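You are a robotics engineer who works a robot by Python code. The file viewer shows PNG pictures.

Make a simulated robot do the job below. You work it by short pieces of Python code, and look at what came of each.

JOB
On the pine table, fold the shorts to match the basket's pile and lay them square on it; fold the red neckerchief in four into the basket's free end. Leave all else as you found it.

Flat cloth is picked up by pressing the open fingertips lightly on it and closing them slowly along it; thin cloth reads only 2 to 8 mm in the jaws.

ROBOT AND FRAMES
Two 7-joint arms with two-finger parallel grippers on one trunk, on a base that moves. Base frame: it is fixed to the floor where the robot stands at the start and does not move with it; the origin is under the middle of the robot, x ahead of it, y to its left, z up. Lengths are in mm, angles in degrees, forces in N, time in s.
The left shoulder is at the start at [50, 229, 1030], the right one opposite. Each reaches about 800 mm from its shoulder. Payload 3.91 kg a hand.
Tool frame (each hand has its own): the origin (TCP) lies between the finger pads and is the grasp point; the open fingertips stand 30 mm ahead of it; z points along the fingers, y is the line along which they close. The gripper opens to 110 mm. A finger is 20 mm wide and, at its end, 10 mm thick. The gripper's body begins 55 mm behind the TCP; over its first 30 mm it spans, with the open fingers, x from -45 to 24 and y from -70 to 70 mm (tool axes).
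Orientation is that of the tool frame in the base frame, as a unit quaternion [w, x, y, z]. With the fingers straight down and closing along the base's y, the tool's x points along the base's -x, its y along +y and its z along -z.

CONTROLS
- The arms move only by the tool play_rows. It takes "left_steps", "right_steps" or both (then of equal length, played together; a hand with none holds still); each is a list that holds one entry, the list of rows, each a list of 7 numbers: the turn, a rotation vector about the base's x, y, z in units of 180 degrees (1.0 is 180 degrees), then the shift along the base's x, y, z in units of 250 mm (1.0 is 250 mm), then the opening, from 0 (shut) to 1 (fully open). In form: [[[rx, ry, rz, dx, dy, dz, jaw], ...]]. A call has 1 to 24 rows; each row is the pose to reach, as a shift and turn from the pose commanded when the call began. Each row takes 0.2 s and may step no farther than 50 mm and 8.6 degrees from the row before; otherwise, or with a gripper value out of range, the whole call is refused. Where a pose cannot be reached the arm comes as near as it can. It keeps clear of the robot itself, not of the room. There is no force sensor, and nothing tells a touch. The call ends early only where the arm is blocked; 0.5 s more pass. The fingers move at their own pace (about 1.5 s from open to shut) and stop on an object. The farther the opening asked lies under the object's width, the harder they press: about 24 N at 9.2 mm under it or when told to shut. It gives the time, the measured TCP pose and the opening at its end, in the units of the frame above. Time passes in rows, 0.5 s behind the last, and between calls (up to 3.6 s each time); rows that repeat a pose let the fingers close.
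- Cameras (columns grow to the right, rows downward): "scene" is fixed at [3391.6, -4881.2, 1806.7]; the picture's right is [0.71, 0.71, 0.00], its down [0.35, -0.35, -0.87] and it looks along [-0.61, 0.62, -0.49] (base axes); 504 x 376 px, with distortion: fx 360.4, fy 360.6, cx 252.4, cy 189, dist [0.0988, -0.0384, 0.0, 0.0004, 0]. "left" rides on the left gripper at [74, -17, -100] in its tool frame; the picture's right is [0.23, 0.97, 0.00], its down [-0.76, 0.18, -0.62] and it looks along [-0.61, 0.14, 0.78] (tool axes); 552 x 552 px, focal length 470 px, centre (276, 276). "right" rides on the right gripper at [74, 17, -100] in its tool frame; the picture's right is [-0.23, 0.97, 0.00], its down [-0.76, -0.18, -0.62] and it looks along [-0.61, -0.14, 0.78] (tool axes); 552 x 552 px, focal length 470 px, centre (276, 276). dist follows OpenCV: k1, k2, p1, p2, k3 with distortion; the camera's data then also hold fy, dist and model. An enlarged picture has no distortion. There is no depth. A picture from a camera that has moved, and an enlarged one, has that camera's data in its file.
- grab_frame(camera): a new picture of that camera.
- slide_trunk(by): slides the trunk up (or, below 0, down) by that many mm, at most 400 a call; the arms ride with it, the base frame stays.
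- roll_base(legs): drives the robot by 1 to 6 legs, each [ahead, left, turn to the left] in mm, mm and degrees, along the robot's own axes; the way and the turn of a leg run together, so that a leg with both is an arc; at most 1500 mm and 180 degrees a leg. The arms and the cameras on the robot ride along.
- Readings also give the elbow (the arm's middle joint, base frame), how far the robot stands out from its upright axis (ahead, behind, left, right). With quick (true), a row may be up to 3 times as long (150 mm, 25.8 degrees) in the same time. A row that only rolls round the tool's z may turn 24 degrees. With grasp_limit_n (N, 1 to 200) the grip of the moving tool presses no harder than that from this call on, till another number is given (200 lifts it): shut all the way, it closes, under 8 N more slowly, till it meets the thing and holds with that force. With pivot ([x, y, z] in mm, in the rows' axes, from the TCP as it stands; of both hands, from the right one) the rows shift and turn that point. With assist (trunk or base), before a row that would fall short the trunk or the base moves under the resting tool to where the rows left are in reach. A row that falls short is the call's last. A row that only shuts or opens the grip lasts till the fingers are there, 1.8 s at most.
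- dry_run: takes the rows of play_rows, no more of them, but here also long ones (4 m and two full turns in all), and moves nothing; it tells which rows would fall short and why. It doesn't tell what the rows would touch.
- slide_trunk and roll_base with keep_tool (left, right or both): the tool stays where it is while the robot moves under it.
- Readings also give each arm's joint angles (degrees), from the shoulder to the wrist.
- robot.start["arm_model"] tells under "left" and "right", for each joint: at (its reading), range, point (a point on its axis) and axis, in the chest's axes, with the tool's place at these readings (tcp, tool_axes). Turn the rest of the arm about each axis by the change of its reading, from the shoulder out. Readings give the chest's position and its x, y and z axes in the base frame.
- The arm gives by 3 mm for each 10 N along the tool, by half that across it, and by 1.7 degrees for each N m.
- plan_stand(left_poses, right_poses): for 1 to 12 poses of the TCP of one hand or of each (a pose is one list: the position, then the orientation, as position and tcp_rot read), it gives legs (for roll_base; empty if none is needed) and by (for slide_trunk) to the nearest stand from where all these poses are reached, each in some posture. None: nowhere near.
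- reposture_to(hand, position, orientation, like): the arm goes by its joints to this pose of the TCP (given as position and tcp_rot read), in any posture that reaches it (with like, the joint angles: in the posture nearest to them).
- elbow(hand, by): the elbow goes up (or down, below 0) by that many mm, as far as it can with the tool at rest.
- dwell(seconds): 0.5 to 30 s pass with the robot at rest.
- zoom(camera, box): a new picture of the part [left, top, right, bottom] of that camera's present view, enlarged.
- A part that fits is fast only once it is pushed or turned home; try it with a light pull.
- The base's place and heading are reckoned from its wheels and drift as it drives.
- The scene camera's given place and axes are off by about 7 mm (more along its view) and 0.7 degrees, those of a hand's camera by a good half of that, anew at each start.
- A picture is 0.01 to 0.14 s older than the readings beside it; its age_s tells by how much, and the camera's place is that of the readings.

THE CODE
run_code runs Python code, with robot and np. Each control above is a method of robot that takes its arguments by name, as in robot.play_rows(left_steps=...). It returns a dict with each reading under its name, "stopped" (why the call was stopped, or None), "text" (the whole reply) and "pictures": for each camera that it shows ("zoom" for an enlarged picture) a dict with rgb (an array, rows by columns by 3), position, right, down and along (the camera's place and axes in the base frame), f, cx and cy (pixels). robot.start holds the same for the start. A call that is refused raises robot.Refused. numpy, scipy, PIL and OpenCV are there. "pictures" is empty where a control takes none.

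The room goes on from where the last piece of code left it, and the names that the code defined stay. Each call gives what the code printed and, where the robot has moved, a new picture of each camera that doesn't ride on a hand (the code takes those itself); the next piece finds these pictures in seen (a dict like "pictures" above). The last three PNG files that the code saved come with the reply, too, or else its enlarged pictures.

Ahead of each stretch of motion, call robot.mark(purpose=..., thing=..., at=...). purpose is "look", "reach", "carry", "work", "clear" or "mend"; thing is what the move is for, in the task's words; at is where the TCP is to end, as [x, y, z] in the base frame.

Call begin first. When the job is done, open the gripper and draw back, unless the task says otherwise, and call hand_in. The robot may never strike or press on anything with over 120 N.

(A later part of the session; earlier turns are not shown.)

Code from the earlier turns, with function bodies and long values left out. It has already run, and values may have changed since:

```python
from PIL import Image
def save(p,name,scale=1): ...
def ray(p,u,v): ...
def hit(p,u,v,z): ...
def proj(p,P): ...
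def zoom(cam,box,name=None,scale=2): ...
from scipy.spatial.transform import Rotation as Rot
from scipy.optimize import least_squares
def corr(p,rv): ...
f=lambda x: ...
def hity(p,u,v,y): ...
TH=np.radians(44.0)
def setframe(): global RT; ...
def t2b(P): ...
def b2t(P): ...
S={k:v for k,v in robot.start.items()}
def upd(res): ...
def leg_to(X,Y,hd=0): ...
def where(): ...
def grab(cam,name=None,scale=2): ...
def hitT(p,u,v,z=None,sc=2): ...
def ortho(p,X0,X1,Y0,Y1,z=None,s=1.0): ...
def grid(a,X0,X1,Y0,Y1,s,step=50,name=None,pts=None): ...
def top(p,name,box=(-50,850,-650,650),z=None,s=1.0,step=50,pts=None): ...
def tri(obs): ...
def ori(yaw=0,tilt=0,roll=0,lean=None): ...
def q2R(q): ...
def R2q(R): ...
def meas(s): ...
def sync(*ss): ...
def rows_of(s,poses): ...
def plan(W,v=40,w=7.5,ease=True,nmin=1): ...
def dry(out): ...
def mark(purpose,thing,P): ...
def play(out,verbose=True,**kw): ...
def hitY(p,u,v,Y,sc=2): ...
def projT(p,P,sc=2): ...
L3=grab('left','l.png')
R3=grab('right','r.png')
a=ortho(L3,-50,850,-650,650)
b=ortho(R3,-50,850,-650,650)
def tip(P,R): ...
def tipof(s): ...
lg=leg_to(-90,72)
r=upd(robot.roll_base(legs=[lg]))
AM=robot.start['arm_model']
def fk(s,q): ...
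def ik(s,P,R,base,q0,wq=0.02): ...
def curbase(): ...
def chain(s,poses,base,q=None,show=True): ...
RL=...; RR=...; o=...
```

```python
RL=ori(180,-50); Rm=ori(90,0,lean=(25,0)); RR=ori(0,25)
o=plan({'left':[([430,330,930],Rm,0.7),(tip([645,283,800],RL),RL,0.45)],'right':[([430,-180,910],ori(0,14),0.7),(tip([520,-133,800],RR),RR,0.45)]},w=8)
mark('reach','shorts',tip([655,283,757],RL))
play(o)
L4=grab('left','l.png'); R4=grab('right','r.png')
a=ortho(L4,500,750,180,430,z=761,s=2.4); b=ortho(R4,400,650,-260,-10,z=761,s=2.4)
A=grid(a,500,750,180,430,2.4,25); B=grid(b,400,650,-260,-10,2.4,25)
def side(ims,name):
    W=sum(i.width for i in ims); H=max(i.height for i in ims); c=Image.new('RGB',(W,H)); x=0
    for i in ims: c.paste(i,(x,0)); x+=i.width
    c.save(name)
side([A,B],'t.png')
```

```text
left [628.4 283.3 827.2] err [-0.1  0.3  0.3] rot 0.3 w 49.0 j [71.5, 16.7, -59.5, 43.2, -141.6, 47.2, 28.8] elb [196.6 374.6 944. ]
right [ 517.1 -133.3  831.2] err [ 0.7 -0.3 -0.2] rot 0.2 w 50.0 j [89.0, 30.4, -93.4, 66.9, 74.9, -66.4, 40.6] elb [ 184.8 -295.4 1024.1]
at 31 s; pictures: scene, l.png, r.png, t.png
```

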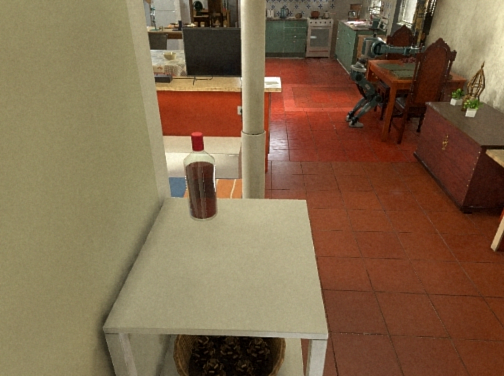

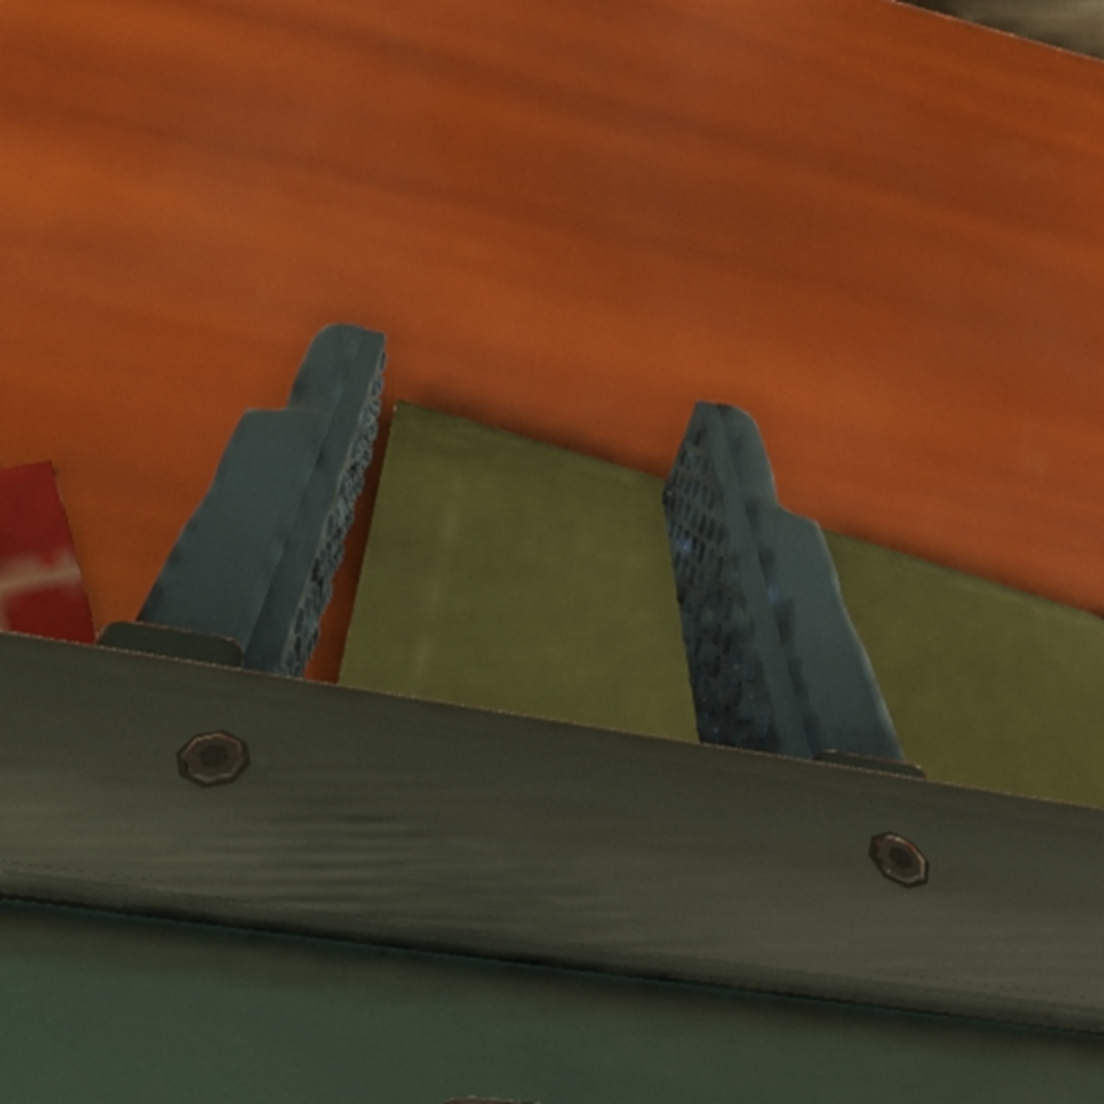

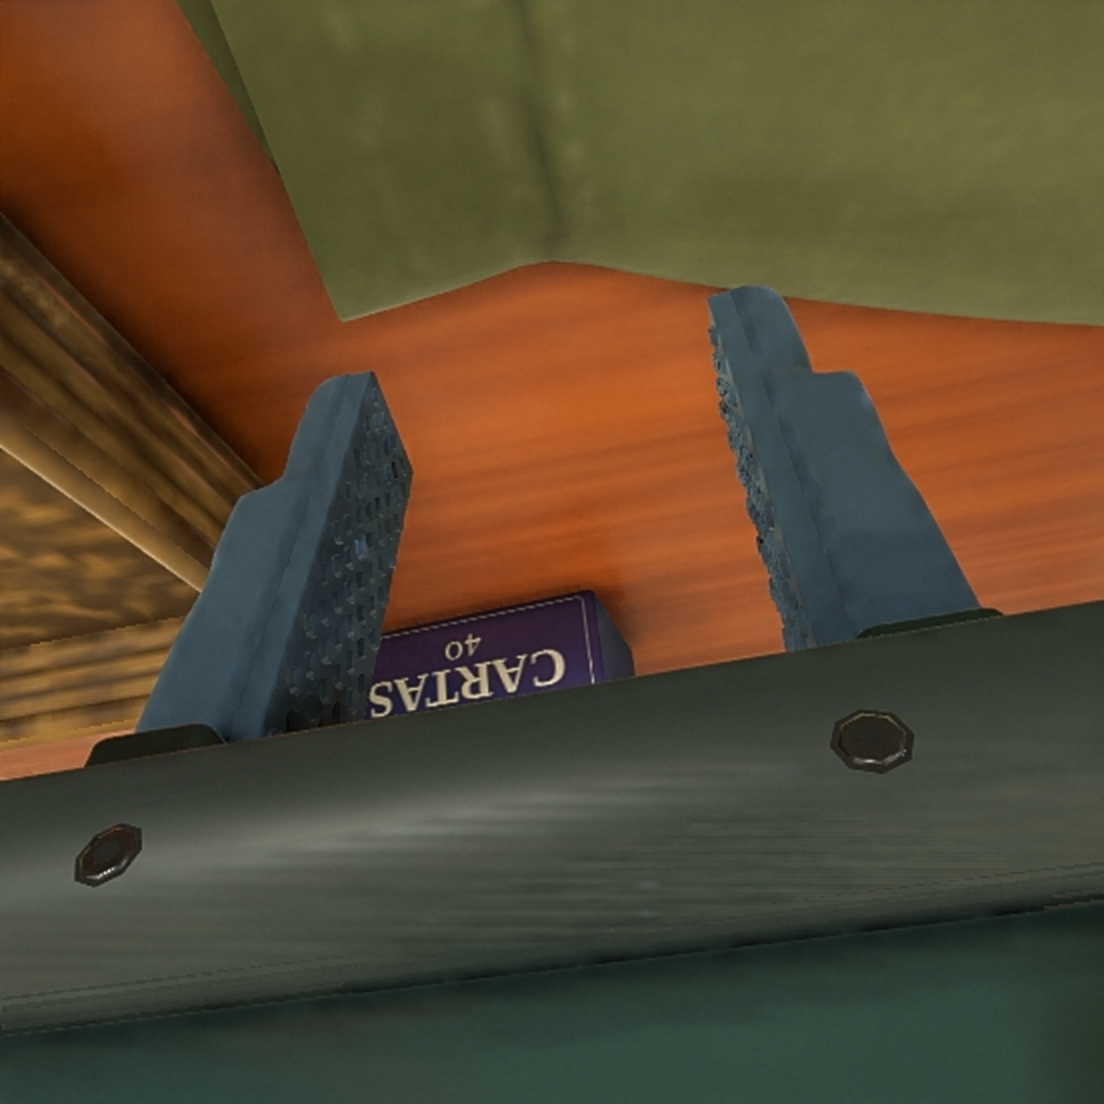

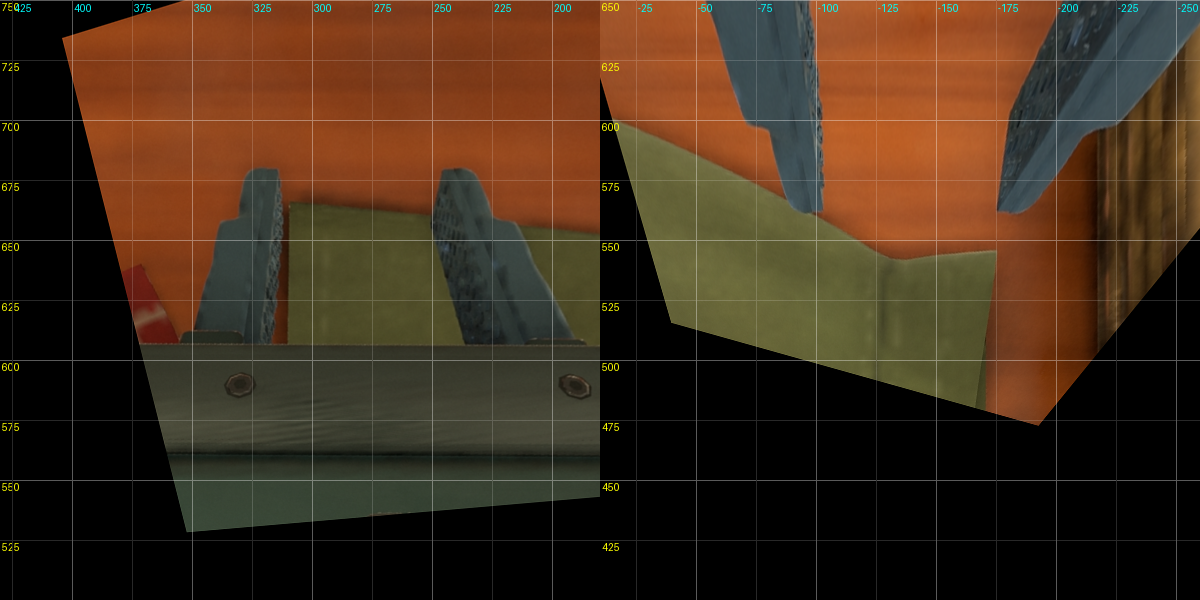

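```python
def cam_in_tool(p,s):
    R=q2R(S[s+'_tcp_rot']).as_matrix(); P=np.array(S[s+'_position'])
    q=dict(p); q['position']=R.T@(p['position']-P)
    for k in('right','down','along'): q[k]=R.T@p[k]
    return q
CT={'left':cam_in_tool(L4,'left'),'right':cam_in_tool(R4,'right')}
for s,ob in dict(left=[((10,-24.5,30),(386,335)),((10,24.5,30),(696,403)),((-10,24.5,30),(664,490)),((10,-55,30),(188,290)),((-10,-55,30),(188,400)),((10,55,30),(873,440)),((-10,55,30),(829,528))],
                 right=[((10,-25,30),(372,372)),((-10,-25,30),(412,468)),((10,25,30),(709,297)),((10,-55,30),(194,411)),((-10,-55,30),(246,505)),((10,55,30),(918,250)),((-10,55,30),(918,368))]).items():
    c=CT[s]; print(s,c['position'])
    for P,uv in ob: print(P,uv,proj(c,P)*2, hit(c,uv[0]/2,uv[1]/2,30))
    def f(x):
        q=corr(c,x[:3]); q['position']=c['position']+x[3:]
        return np.concatenate([proj(q,P)*2-uv for P,uv in ob]+[x[:3]/0.005*2,x[3:]/3*2])
    so=least_squares(f,np.zeros(6)); print(np.degrees(so.x[:3]),so.x[3:],f(so.x))
print(tri([(L3,313,662),(L4,395,401)]),tri([(R3,749,402),(R4,342,321)]))
```

```text
left [  75.1  -16.4 -100.5]
(10, -24.5, 30) (386, 335) [401.8 329.4] [  8.6 -26.7  30. ]
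(10, 24.5, 30) (696, 403) [713.2 395.5] [ 8.1 22.3 30. ]
(-10, 24.5, 30) (664, 490) [674.2 497.1] [-9.  22.4 30. ]
(10, -55, 30) (188, 290) [192.  284.9] [  9.1 -55.6  30. ]
(-10, -55, 30) (188, 400) [192.8 403.2] [ -9.6 -55.7  30. ]
(10, 55, 30) (873, 440) [892.9 433.6] [ 8.2 52.4 30. ]
(-10, 55, 30) (829, 528) [841.5 529.8] [-10.1  52.7  30. ]
[ 0.2 -0.2 -0. ] [ 2.7  2.1 -2.1] [ 5.7 -2.3  1.6 -5.  -3.7  7.4 -1.6 -1.2 -0.3  4.2  1.5 -4.2 -3.8  1.9
  1.5 -1.7 -0.2  1.8  1.4 -1.4]
right [  72.7   17.2 -100.5]
(10, -25, 30) (372, 372) [377.8 386.4] [ 12.5 -25.   30. ]
(-10, -25, 30) (412, 468) [418.1 489.7] [ -5.6 -24.6  30. ]
(10, 25, 30) (709, 297) [698.  317.6] [12.8 27.  30. ]
(10, -55, 30) (194, 411) [199.9 424.6] [ 12.5 -54.8  30. ]
(-10, -55, 30) (246, 505) [252.5 522.4] [ -6.3 -54.5  30. ]
(10, 55, 30) (918, 250) [906.1 272.9] [13.  56.6 30. ]
(-10, 55, 30) (918, 368) [905.9 393.4] [-5.9 56.8 30. ]
[-0.  -0.4  0.1] [-3.3 -1.2  2. ] [ 2.6 -4.9  4.4  6.1 -5.1 -2.2 -1.9 -3.8  0.9  3.2  0.4 -2.4 -0.9  5.2
 -0.3 -2.5  0.6 -2.2 -0.8  1.4]
(array([666.7, 310.7, 758.1]), [1.1, 1.1]) (array([ 524.1, -165.9,  781.5]), [0.0, 0.0])
at 31 s; pictures: none, as the robot has not moved
```

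```python
OBS=dict(left=[((9.5,-24.8,30),(386,335)),((9.5,24.8,30),(696,403)),((-9.5,24.8,30),(664,490)),((9.5,-55,30),(188,290)),((-9.5,-55,30),(188,400)),((9.5,55,30),(873,440)),((-9.5,55,30),(829,528))],
  right=[((9.5,-24.8,30),(372,372)),((-9.5,-24.8,30),(412,468)),((9.5,24.8,30),(709,297)),((9.5,-55,30),(194,411)),((-9.5,-55,30),(246,505)),((9.5,55,30),(918,250)),((-9.5,55,30),(918,368))])
CC={}
for s,ob in OBS.items():
    c=CT[s]
    def f(x):
        q=corr(c,x[:3]); q['position']=c['position']+x[3:]
        return np.concatenate([proj(q,P)*2-uv for P,uv in ob]+[x[:3]/0.005*2,x[3:]/3*2])
    CC[s]=least_squares(f,np.zeros(6)).x; print(s,np.round(np.degrees(CC[s][:3]),2).tolist(),CC[s][3:])
def fix(p,s):
    c=CT[s]; A=np.stack([c['right'],c['down'],c['along']],1); B=np.stack([p['right'],p['down'],p['along']],1); R=B@np.linalg.inv(A)
    q=corr(p,R@CC[s][:3]); q['position']=p['position']+R@CC[s][3:]; return q
F={n:fix(globals()[n],'left' if n[0]=='L' else 'right') for n in('L1','L3','L4','R1','R2','R3','R4')}
def T3(*a): return tri([(F[n],u,v) for n,u,v in a])
print('hem far',T3(('L3',313,662),('L4',395,401)),hitT(F['L3'],313,662,760),hitT(F['L4'],395,401,760))
print('waist far',T3(('R3',749,402),('R4',342,321)),hitT(F['R3'],749,402,760),hitT(F['R4'],342,321,760),hitT(F['R1'],603,676,760))
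print('crotch',T3(('L1',246,609),('R1',940,425),('L3',53,258)))
print('waist near',T3(('R1',490,252),('R2',938,183)))
print('hem near',hitT(F['L1'],566,310,760),'inner',T3(('L1',484,620),('L3',362,276)),T3(('L1',463,678),('L3',350,375)))
print('pile',T3(('R1',457,553),('R2',823,513),('R3',582,188)),T3(('R1',226,598),('R2',572,560),('R3',274,260)),T3(('R2',416,511),('R3',68,184)),T3(('R2',388,499),('R3',28,168)))
print('cards',T3(('R3',789,565),('R4',590,590)))
```

```text
left [0.22, -0.07, -0.08] [ 2.1  2.  -2.4]
right [-0.04, -0.18, 0.12] [-4.  -1.2  2.2]
hem far (array([666.7, 310.2, 760. ]), [2.1, 2.1]) [667.5 312.2 760. ] [666.2 308.2 760. ]
waist far (array([ 529.8, -167.4,  780.7]), [0.1, 0.1]) [ 542.5 -165.1  760. ] [ 551.5 -176.9  760. ] [ 548.8 -166.2  760. ]
crotch (array([346.9, 126.9, 759.3]), [1.1, 0.9, 1.3])
waist near (array([ 144. , -162. ,  760.3]), [0.5, 0.5])
hem near [ 33.9 320.7 760. ] inner (array([311.2, 317.6, 764. ]), [2.4, 2.4]) (array([386.3, 315. , 758.7]), [0.3, 0.3])
pile (array([ 362. , -248. ,  784.6]), [0.9, 0.9, 1.6]) (array([ 359.3, -439.3,  790.7]), [0.4, 1.0, 1.4]) (array([ 292.4, -542.6,  782.8]), [0.1, 0.1]) (array([ 279.1, -560.7,  780.8]), [0.8, 0.8])
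cards (array([ 697.5, -150.2,  762.8]), [2.0, 2.0])
at 31 s; pictures: none, as the robot has not moved
```

```python
_grab=grab
def grab(cam,name=None,scale=2): return fix(_grab(cam,name,scale),cam)
o=plan({'left':[(tip([651,278,775],RL),RL,0.45),(tip([651,278,756],RL),RL,0.45)],'right':[(tip([533,-143,775],RR),RR,0.45),(tip([533,-143,756],RR),RR,0.45)]},v=[18,8])
play(o)
print(tipof('left'),tipof('right'))
L5=grab('left','l.png'); R5=grab('right','r.png')
```

```text
left [634.2 277.7 789.3] err [-0.3 -0.3  6.4] rot 0.6 w 49.0 j [70.0, 12.3, -60.5, 34.2, -142.5, 40.0, 27.6] elb [199.  351.4 935. ]
right [ 529.8 -142.4  796.1] err [0.4 0.6 8.7] rot 1.1 w 49.0 j [84.7, 28.8, -93.0, 61.4, 73.2, -61.5, 37.9] elb [ 187.6 -288.2 1003. ]
[651.  277.7 762.5] [ 534.  -142.2  764.8]
at 33 s; pictures: scene, l.png, r.png
```

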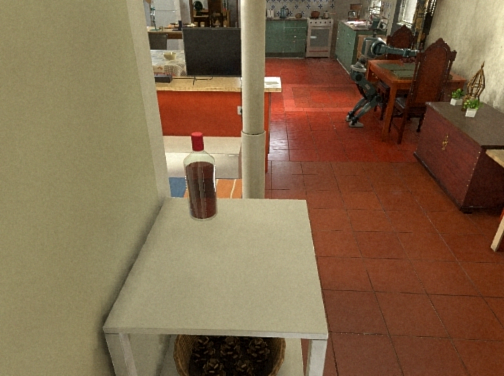

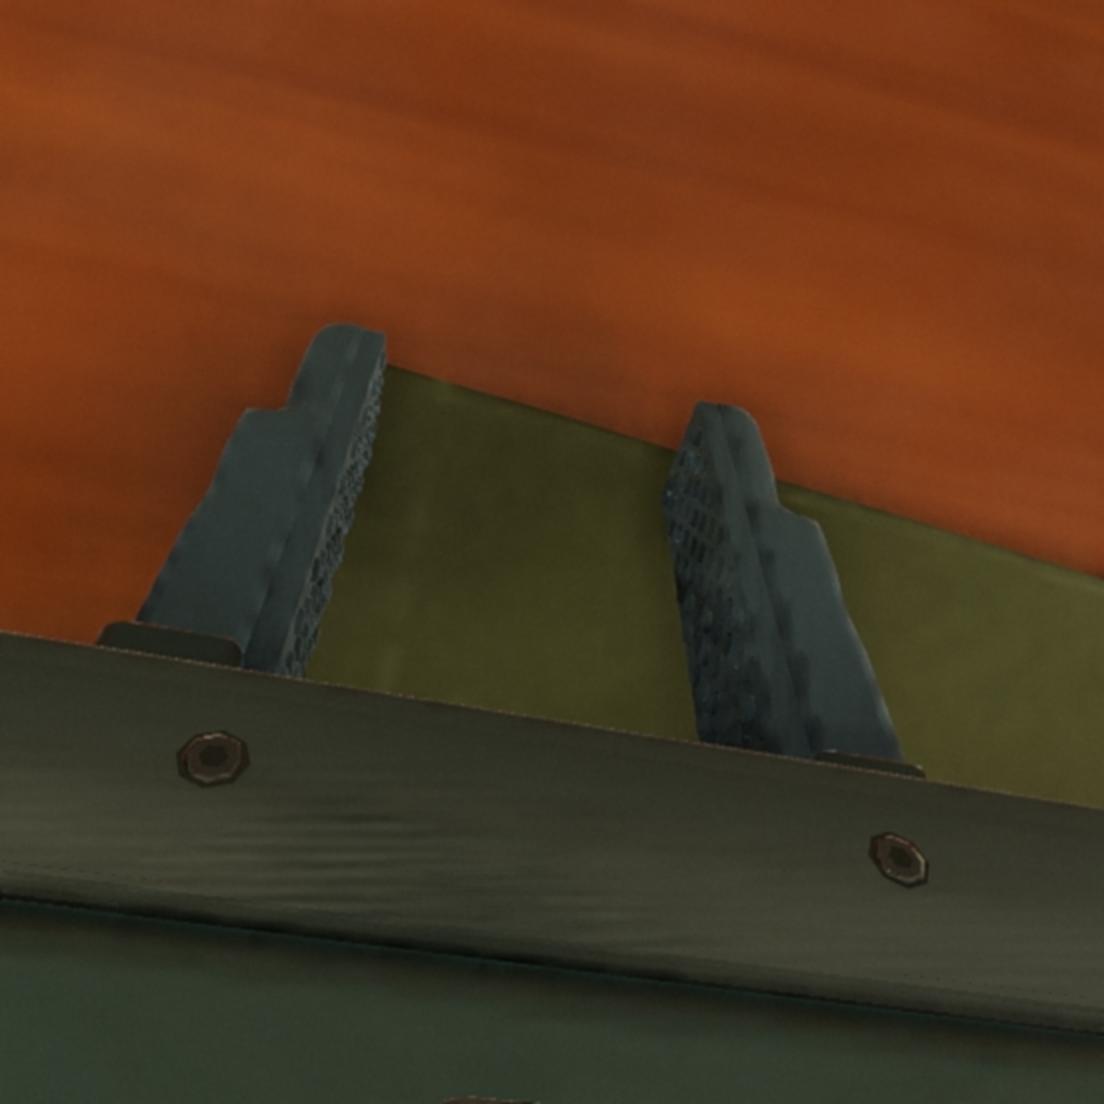

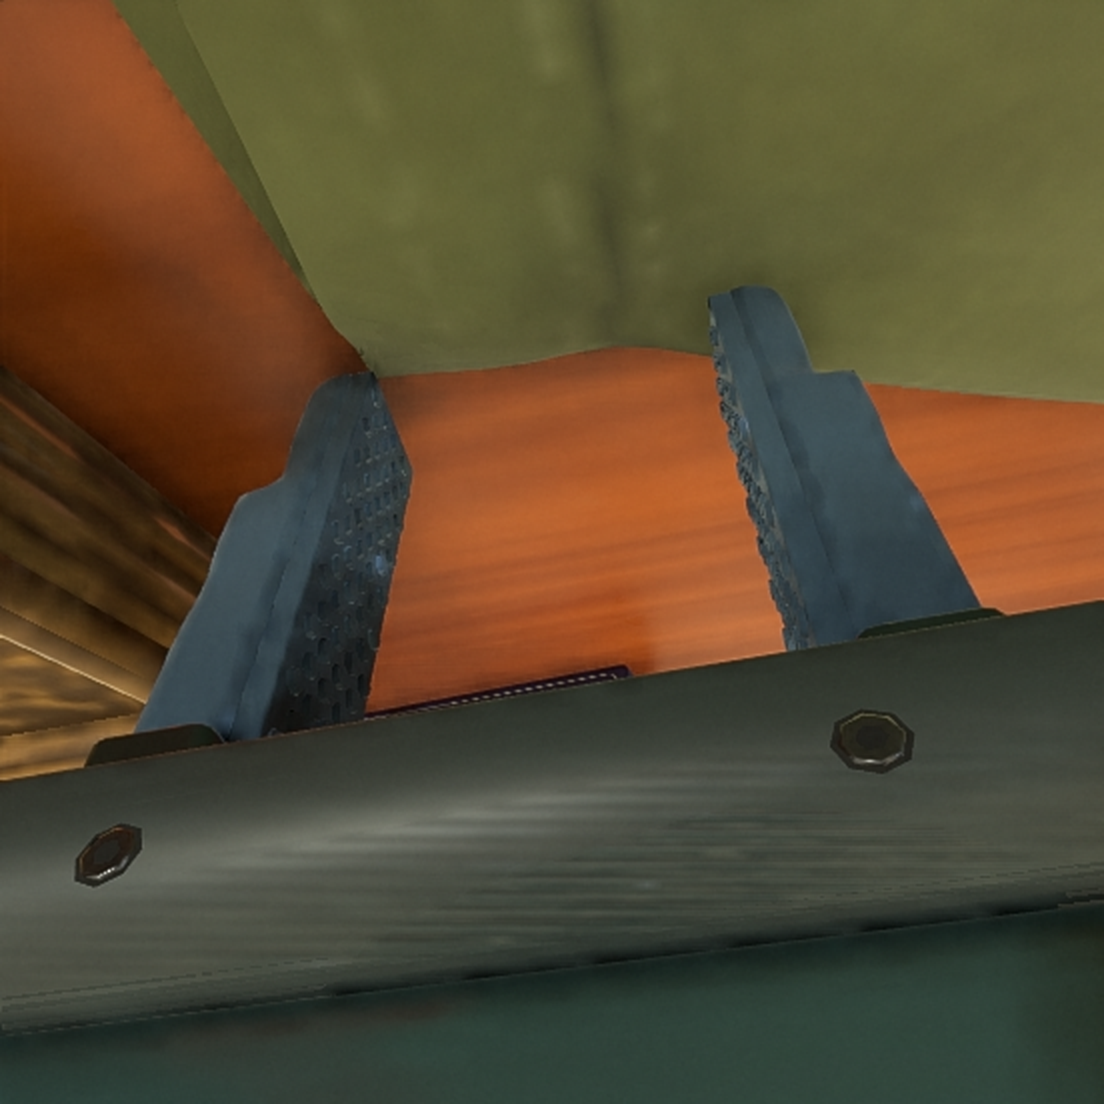

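```python
ZT=762.
def pinch_rows(s,P,R,j0,shift=(0,0,0),n=7,hold=2):
    out=[]
    for k in range(1,n+1):
        out.append((tip(np.array(P,float)+np.array(shift)*k/n,R),R,j0*(1-k/n)))
    return out+[out[-1]]*hold
PL=[651,278,759.5]; PR=[522,-141,762]
o={'left':[(tip(PL,RL),RL,0.45)]*5,'right':[(tip(p,RR),RR,0.45) for p in([533,-143,771],[528,-142,776],[522,-141,772],[522,-141,765],PR)]}
play(o)
R5=grab('right','r0.png')
o={'left':pinch_rows('left',PL,RL,0.45,(0,-16,0)),'right':pinch_rows('right',PR,RR,0.45,(0,16,0))}
play(o)
L6=grab('left','l.png'); R6=grab('right','r.png')
```

```text
left [634.3 277.7 789.7] err [-0.1 -0.3  3.3] rot 0.3 w 49.0 j [70.1, 12.5, -60.4, 34.6, -142.1, 40.6, 27.5] elb [198.8 353.  935. ]
right [ 518.5 -141.5  796.9] err [ 0.1 -0.5  3.5] rot 0.5 w 49.5 j [86.0, 30.6, -95.0, 65.6, 73.5, -62.0, 40.5] elb [ 183.4 -296.7 1009.1]
left [634.4 261.9 789.2] err [-0.1 -0.1  2.8] rot 0.5 w 4.0 j [70.2, 10.8, -61.0, 34.1, -144.0, 40.5, 30.1] elb [200.4 343.  934.9]
right [ 518.5 -126.4  798.5] err [ 0.2 -1.4  5.1] rot 0.5 w 5.2 j [86.1, 28.8, -94.9, 65.5, 72.6, -62.9, 42.4] elb [ 187.5 -288.  1009. ]
at 36 s; pictures: scene, r0.png, l.png, r.png
```

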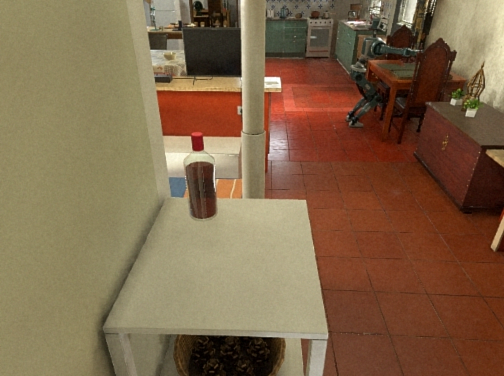

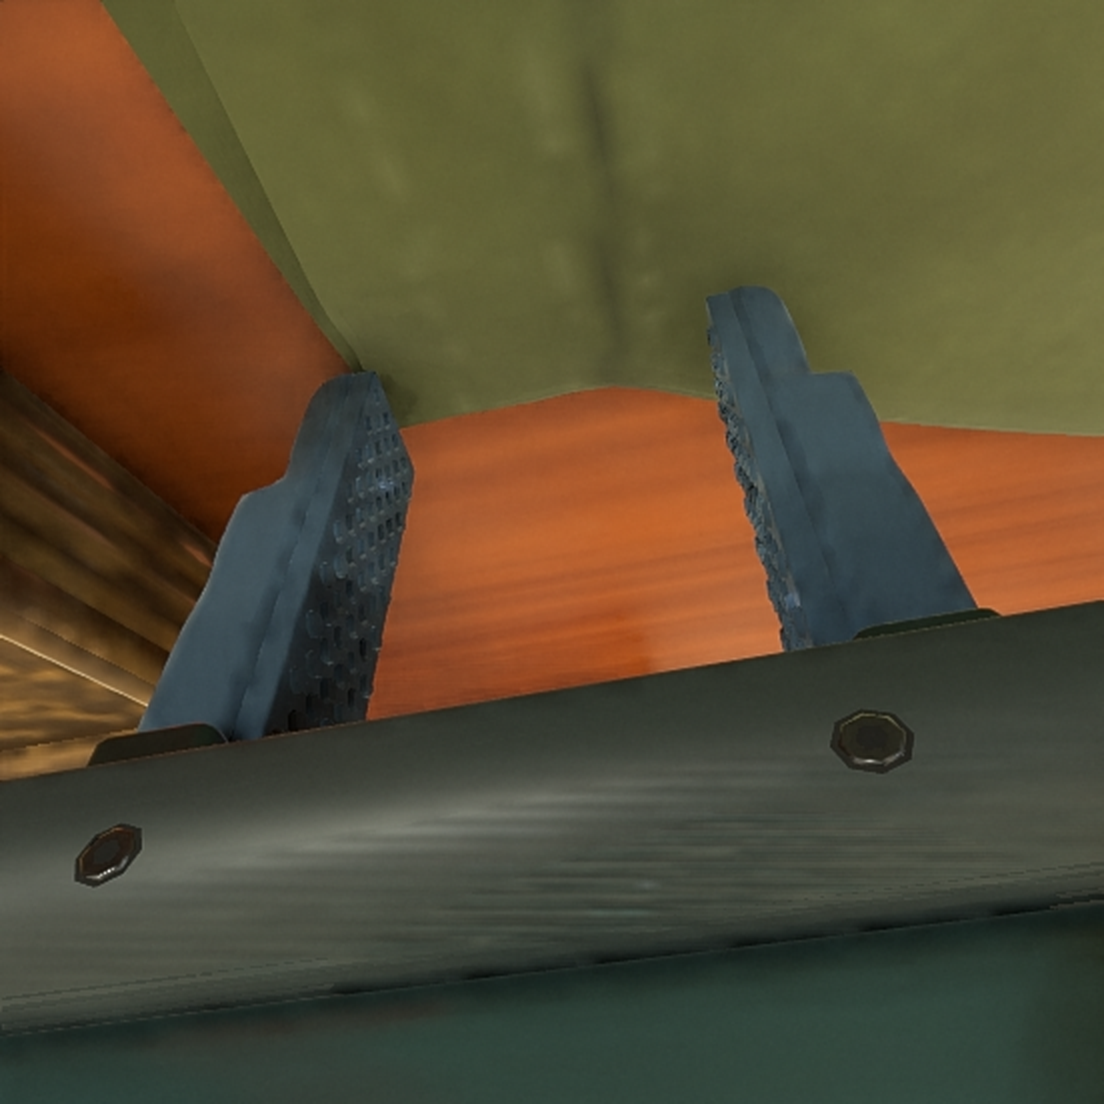

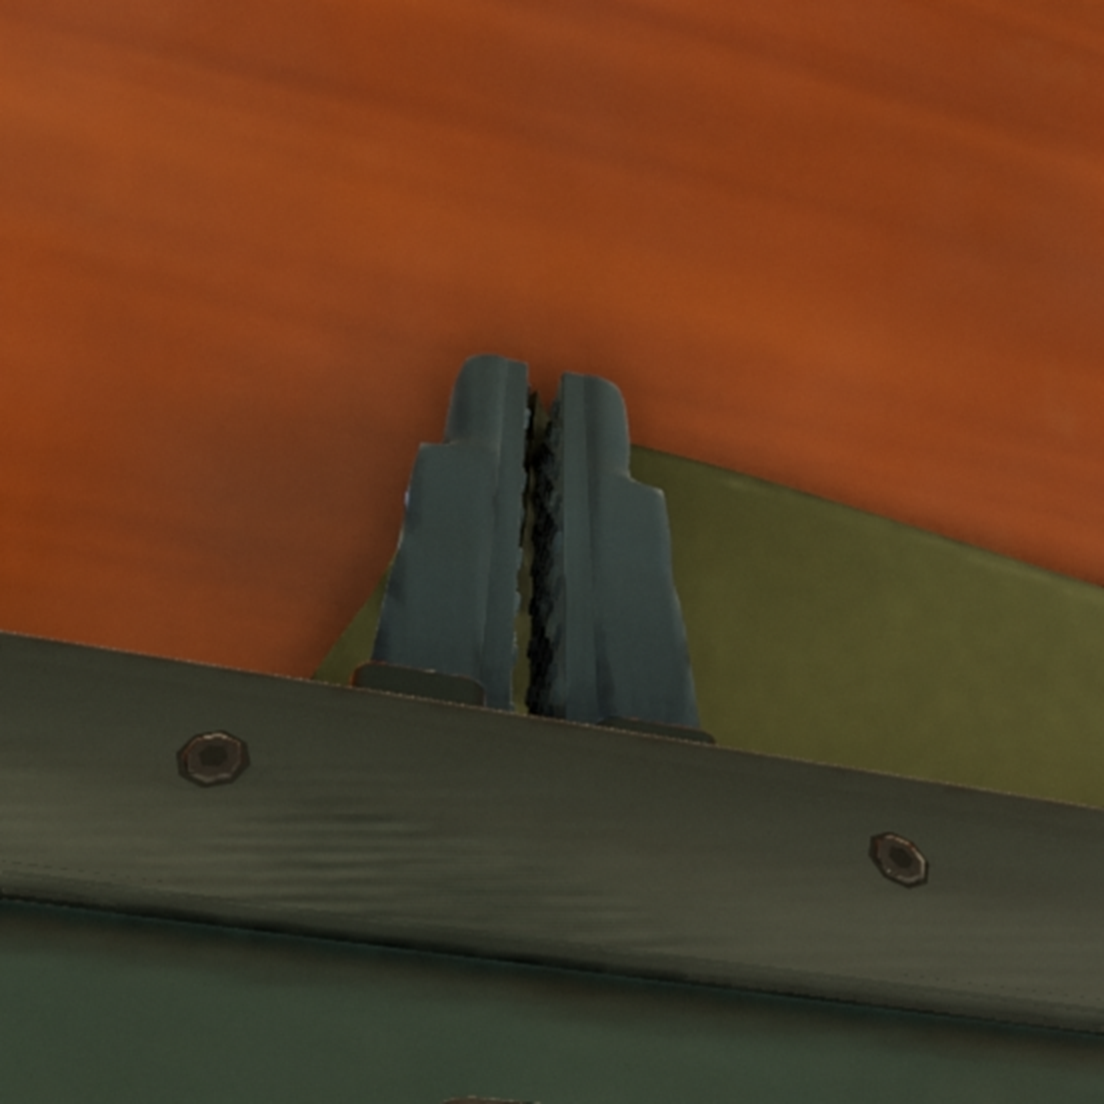

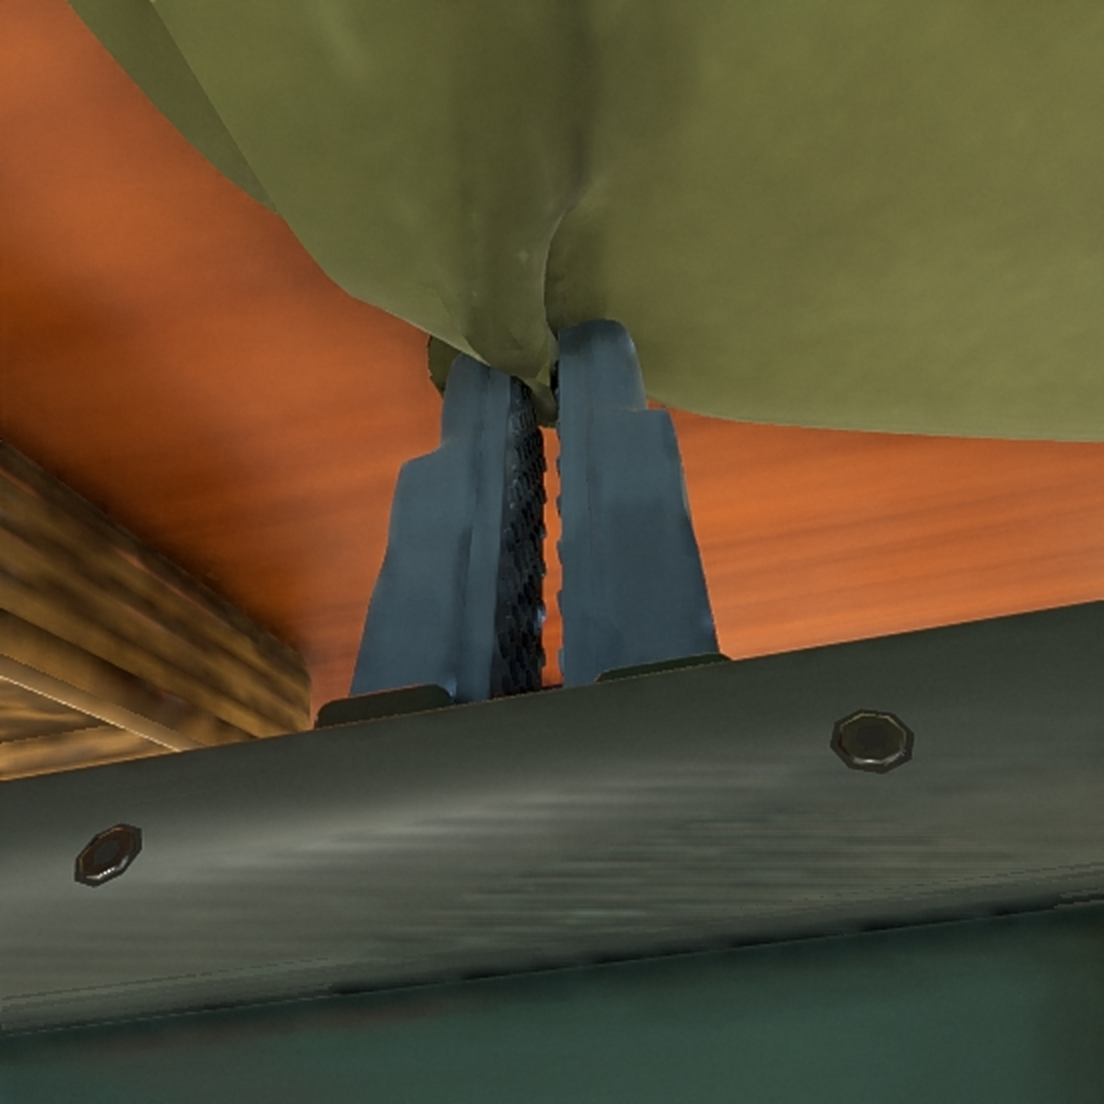

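```python
RL2=ori(180,-50); RR2=ori(0,32)
b=curbase(); b2=(b[0]-200,b[1],b[2],b[3])
q=chain('left',[(tip([450,262,992],RL2),RL2)],b); q=chain('left',[(tip([250,262,992],RL2),RL2),(tip([150,264,890],RL2),RL2),(tip([50,266,772],RL2),RL2)],b2,q)
q=chain('right',[(tip([440,-126,895],RR2),RR2)],b); q=chain('right',[(tip([240,-126,895],RR2),RR2),(tip([160,-122,772],RR2),RR2)],b2,q)
o=plan({'left':[(tip([635,262,795],RL),RL,0),(tip([550,262,895],RL),RL,0),(tip([450,262,992],RL2),RL2,0)],
        'right':[(tip([516,-126,782],RR),RR,0),(tip([485,-126,838],RR),RR,0),(tip([440,-126,895],RR2),RR2,0)]},v=[20,32,32])
dry(o)
mark('work','shorts',tip([50,266,772],RL2))
play(o)
L7=grab('left','l.png'); R7=grab('right','r.png'); zoom('scene',[360,25,440,85],'z.png')
```

```text
left [ 433.4  262.  1018.9] q [  78.   38.  -54.  105. -135.   92.   51.] err 0.0 0.0 elb [154.1 485.3 990.5]
left [ 233.4  262.  1018.9] q [  78.   38.  -54.  105. -135.   92.   51.] err 0.0 0.0 elb [-45.9 485.3 990.5]
left [133.4 264.  916.9] q [  63.   50.  -57.  132. -144.   91.   66.] err 0.0 0.0 elb [-104.4  533.3  942.4]
left [ 33.4 266.  798.9] q [ 113.   37. -147.  144. -164.   76.  130.] err 9.4 0.7 elb [ -57.5  485.2 1114.8]
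right [ 432.6 -126.   925.7] q [ 98.  45. -91.  98.  70. -75.  56.] err 0.0 0.0 elb [ 139.8 -356.1 1063.2]
right [ 232.6 -126.   925.7] q [ 98.  45. -91.  98.  70. -75.  56.] err 0.0 0.0 elb [ -60.3 -356.1 1063.2]
right [ 152.6 -122.   802.7] q [ 85.  52. -97. 117.  51. -70.  74.] err 0.0 0.0 elb [ -86.8 -384.6 1010.7]
12 rows; every row is in reach
left [ 432.7  262.1 1018.7] err [-0.8  0.1 -0.2] rot 0.1 w 4.0 j [77.1, 38.6, -51.9, 106.3, -135.6, 92.6, 50.0] elb [156.5 482.9 985. ]
right [ 432.3 -126.4  925.7] err [-0.2 -0.4 -0. ] rot 0.3 w 4.5 j [98.8, 44.2, -91.4, 98.2, 70.8, -75.4, 57.0] elb [ 141.1 -357.6 1065.1]
at 40 s; pictures: scene, l.png, r.png, z.png
```

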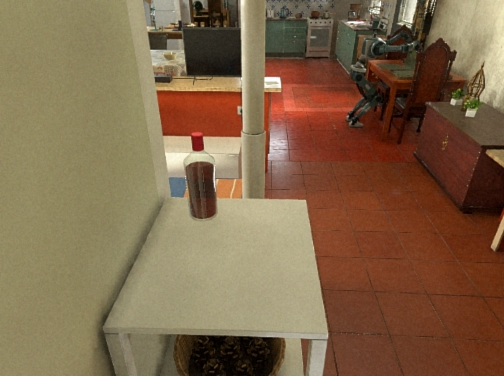

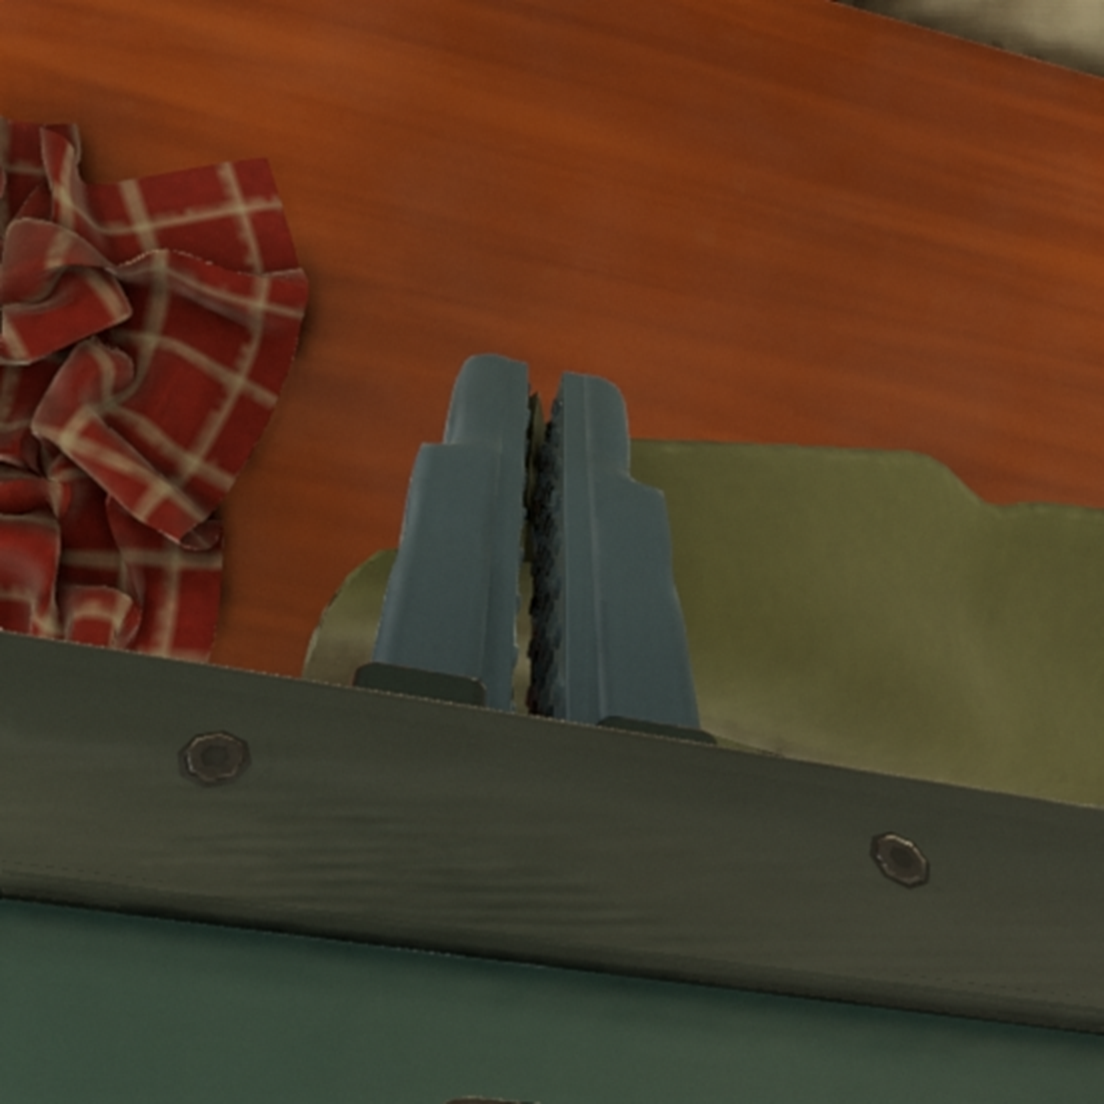

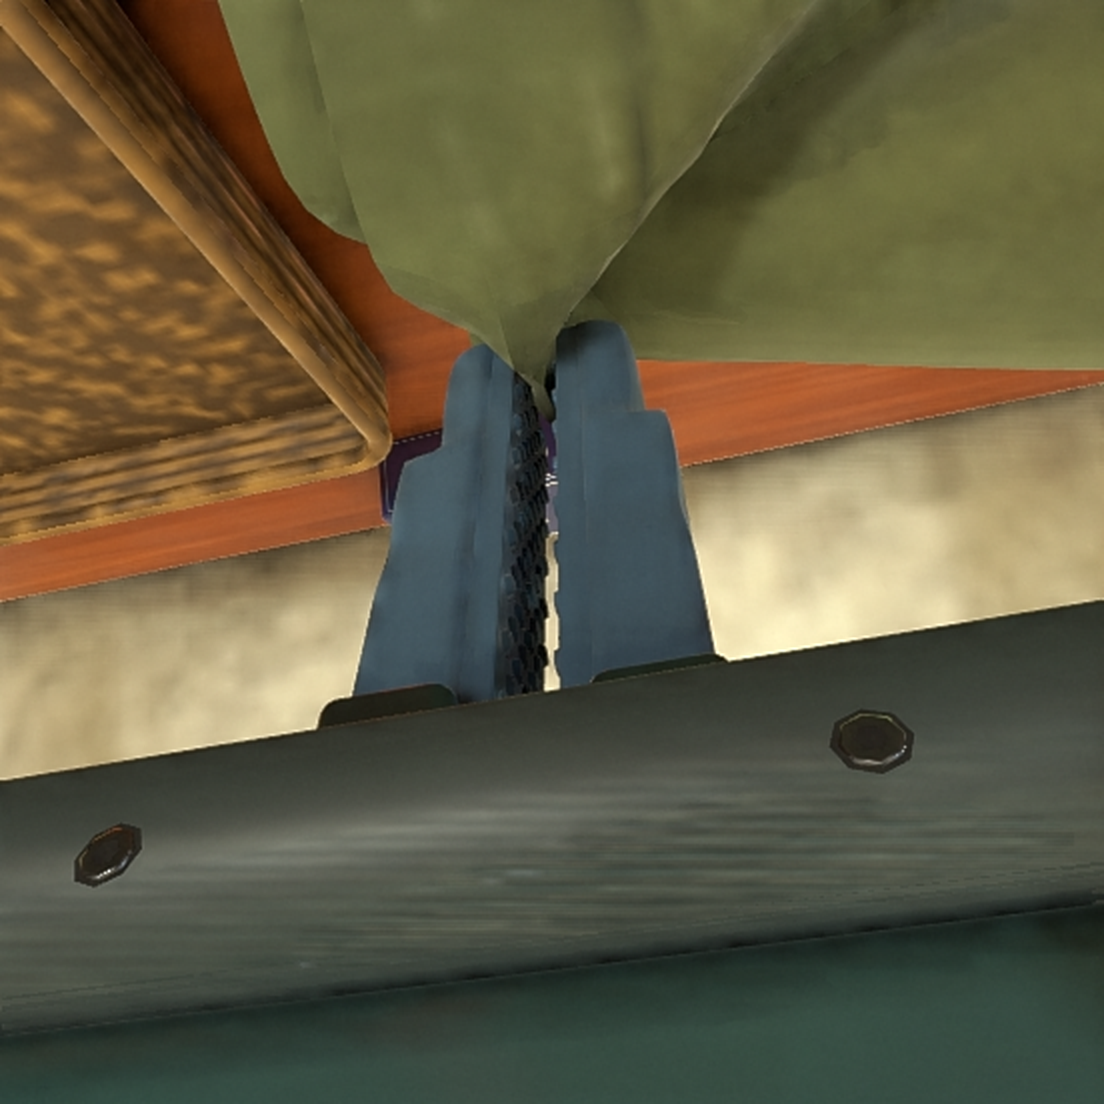

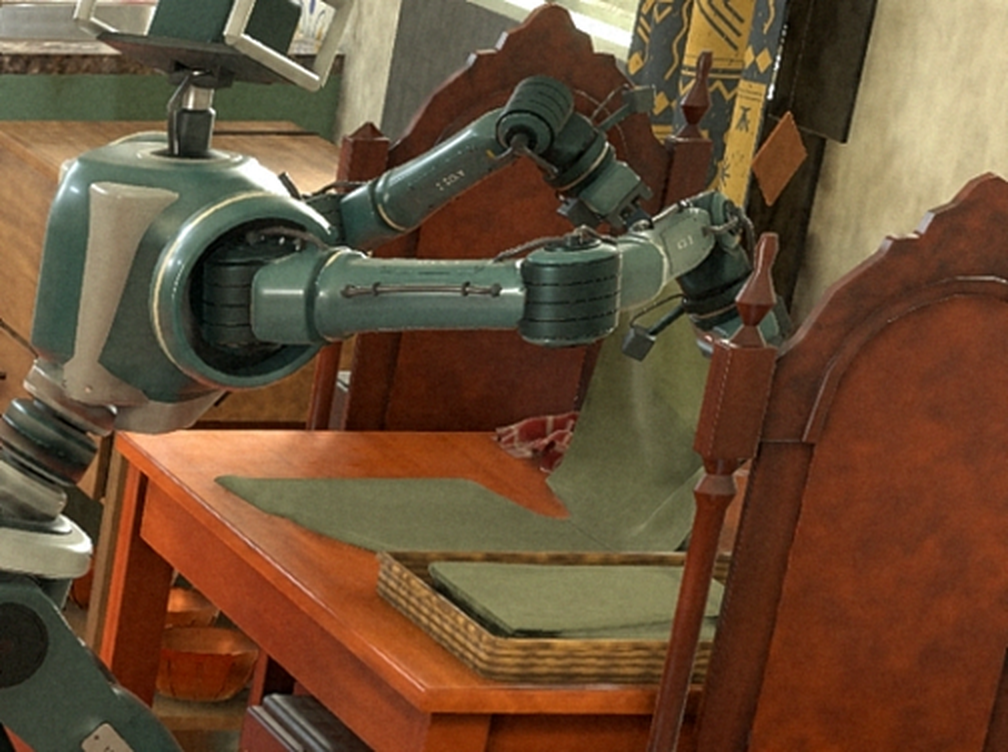

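```python
r=upd(robot.roll_base(legs=[[-200,0,0]])); print(r['stopped'],r.get('cut short')); sync()
where(); print(tipof('left'),tipof('right'))
RL3=ori(180,-42); RR3=ori(0,35)
o=plan({'left':[(tip([160,264,915],RL2),RL2,0),(tip([75,268,815],RL3),RL3,0)],
        'right':[(tip([210,-125,855],RR2),RR2,0),(tip([175,-124,800],RR3),RR3,0)]},v=[28,25])
d=dry(o)
if 'every row' in d['text']:
    play(o)
L8=grab('left','l.png'); R8=grab('right','r.png'); zoom('scene',[360,45,420,90],'z.png')
```

```text
None None
base T [-343.7   77.2    0. ] hd 0.3 chest z 1029.1 stands [600.0, 300.0, 480.0, 490.0] t 41.5
left [ 228.8  265.1 1019.6] w 4.0 j [77.1, 38.6, -51.9, 106.4, -135.6, 92.6, 50.1] elb [-48.8 485.  985.1]
right [ 230.9 -122.5  927. ] w 4.5 j [98.8, 44.0, -91.5, 98.3, 70.2, -75.4, 57.2] elb [ -58.2 -355.4 1064.9]
[245.4 265.2 992.7] [ 238.5 -122.6  896.3]
11 rows; every row is in reach
left [ 63.5 267.4 842.9] err [ 1.1 -0.6 -1.1] rot 0.3 w 4.0 j [49.6, 55.3, -58.4, 141.4, -147.0, 92.6, 71.0] elb [-146.   548.4  913.9]
right [ 167.1 -124.4  828.8] err [ 1.1 -0.4 -1.5] rot 0.4 w 4.5 j [89.3, 51.8, -97.7, 116.3, 52.6, -70.0, 73.0] elb [ -85.5 -386.1 1024. ]
at 44 s; pictures: scene, l.png, r.png, z.png
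```

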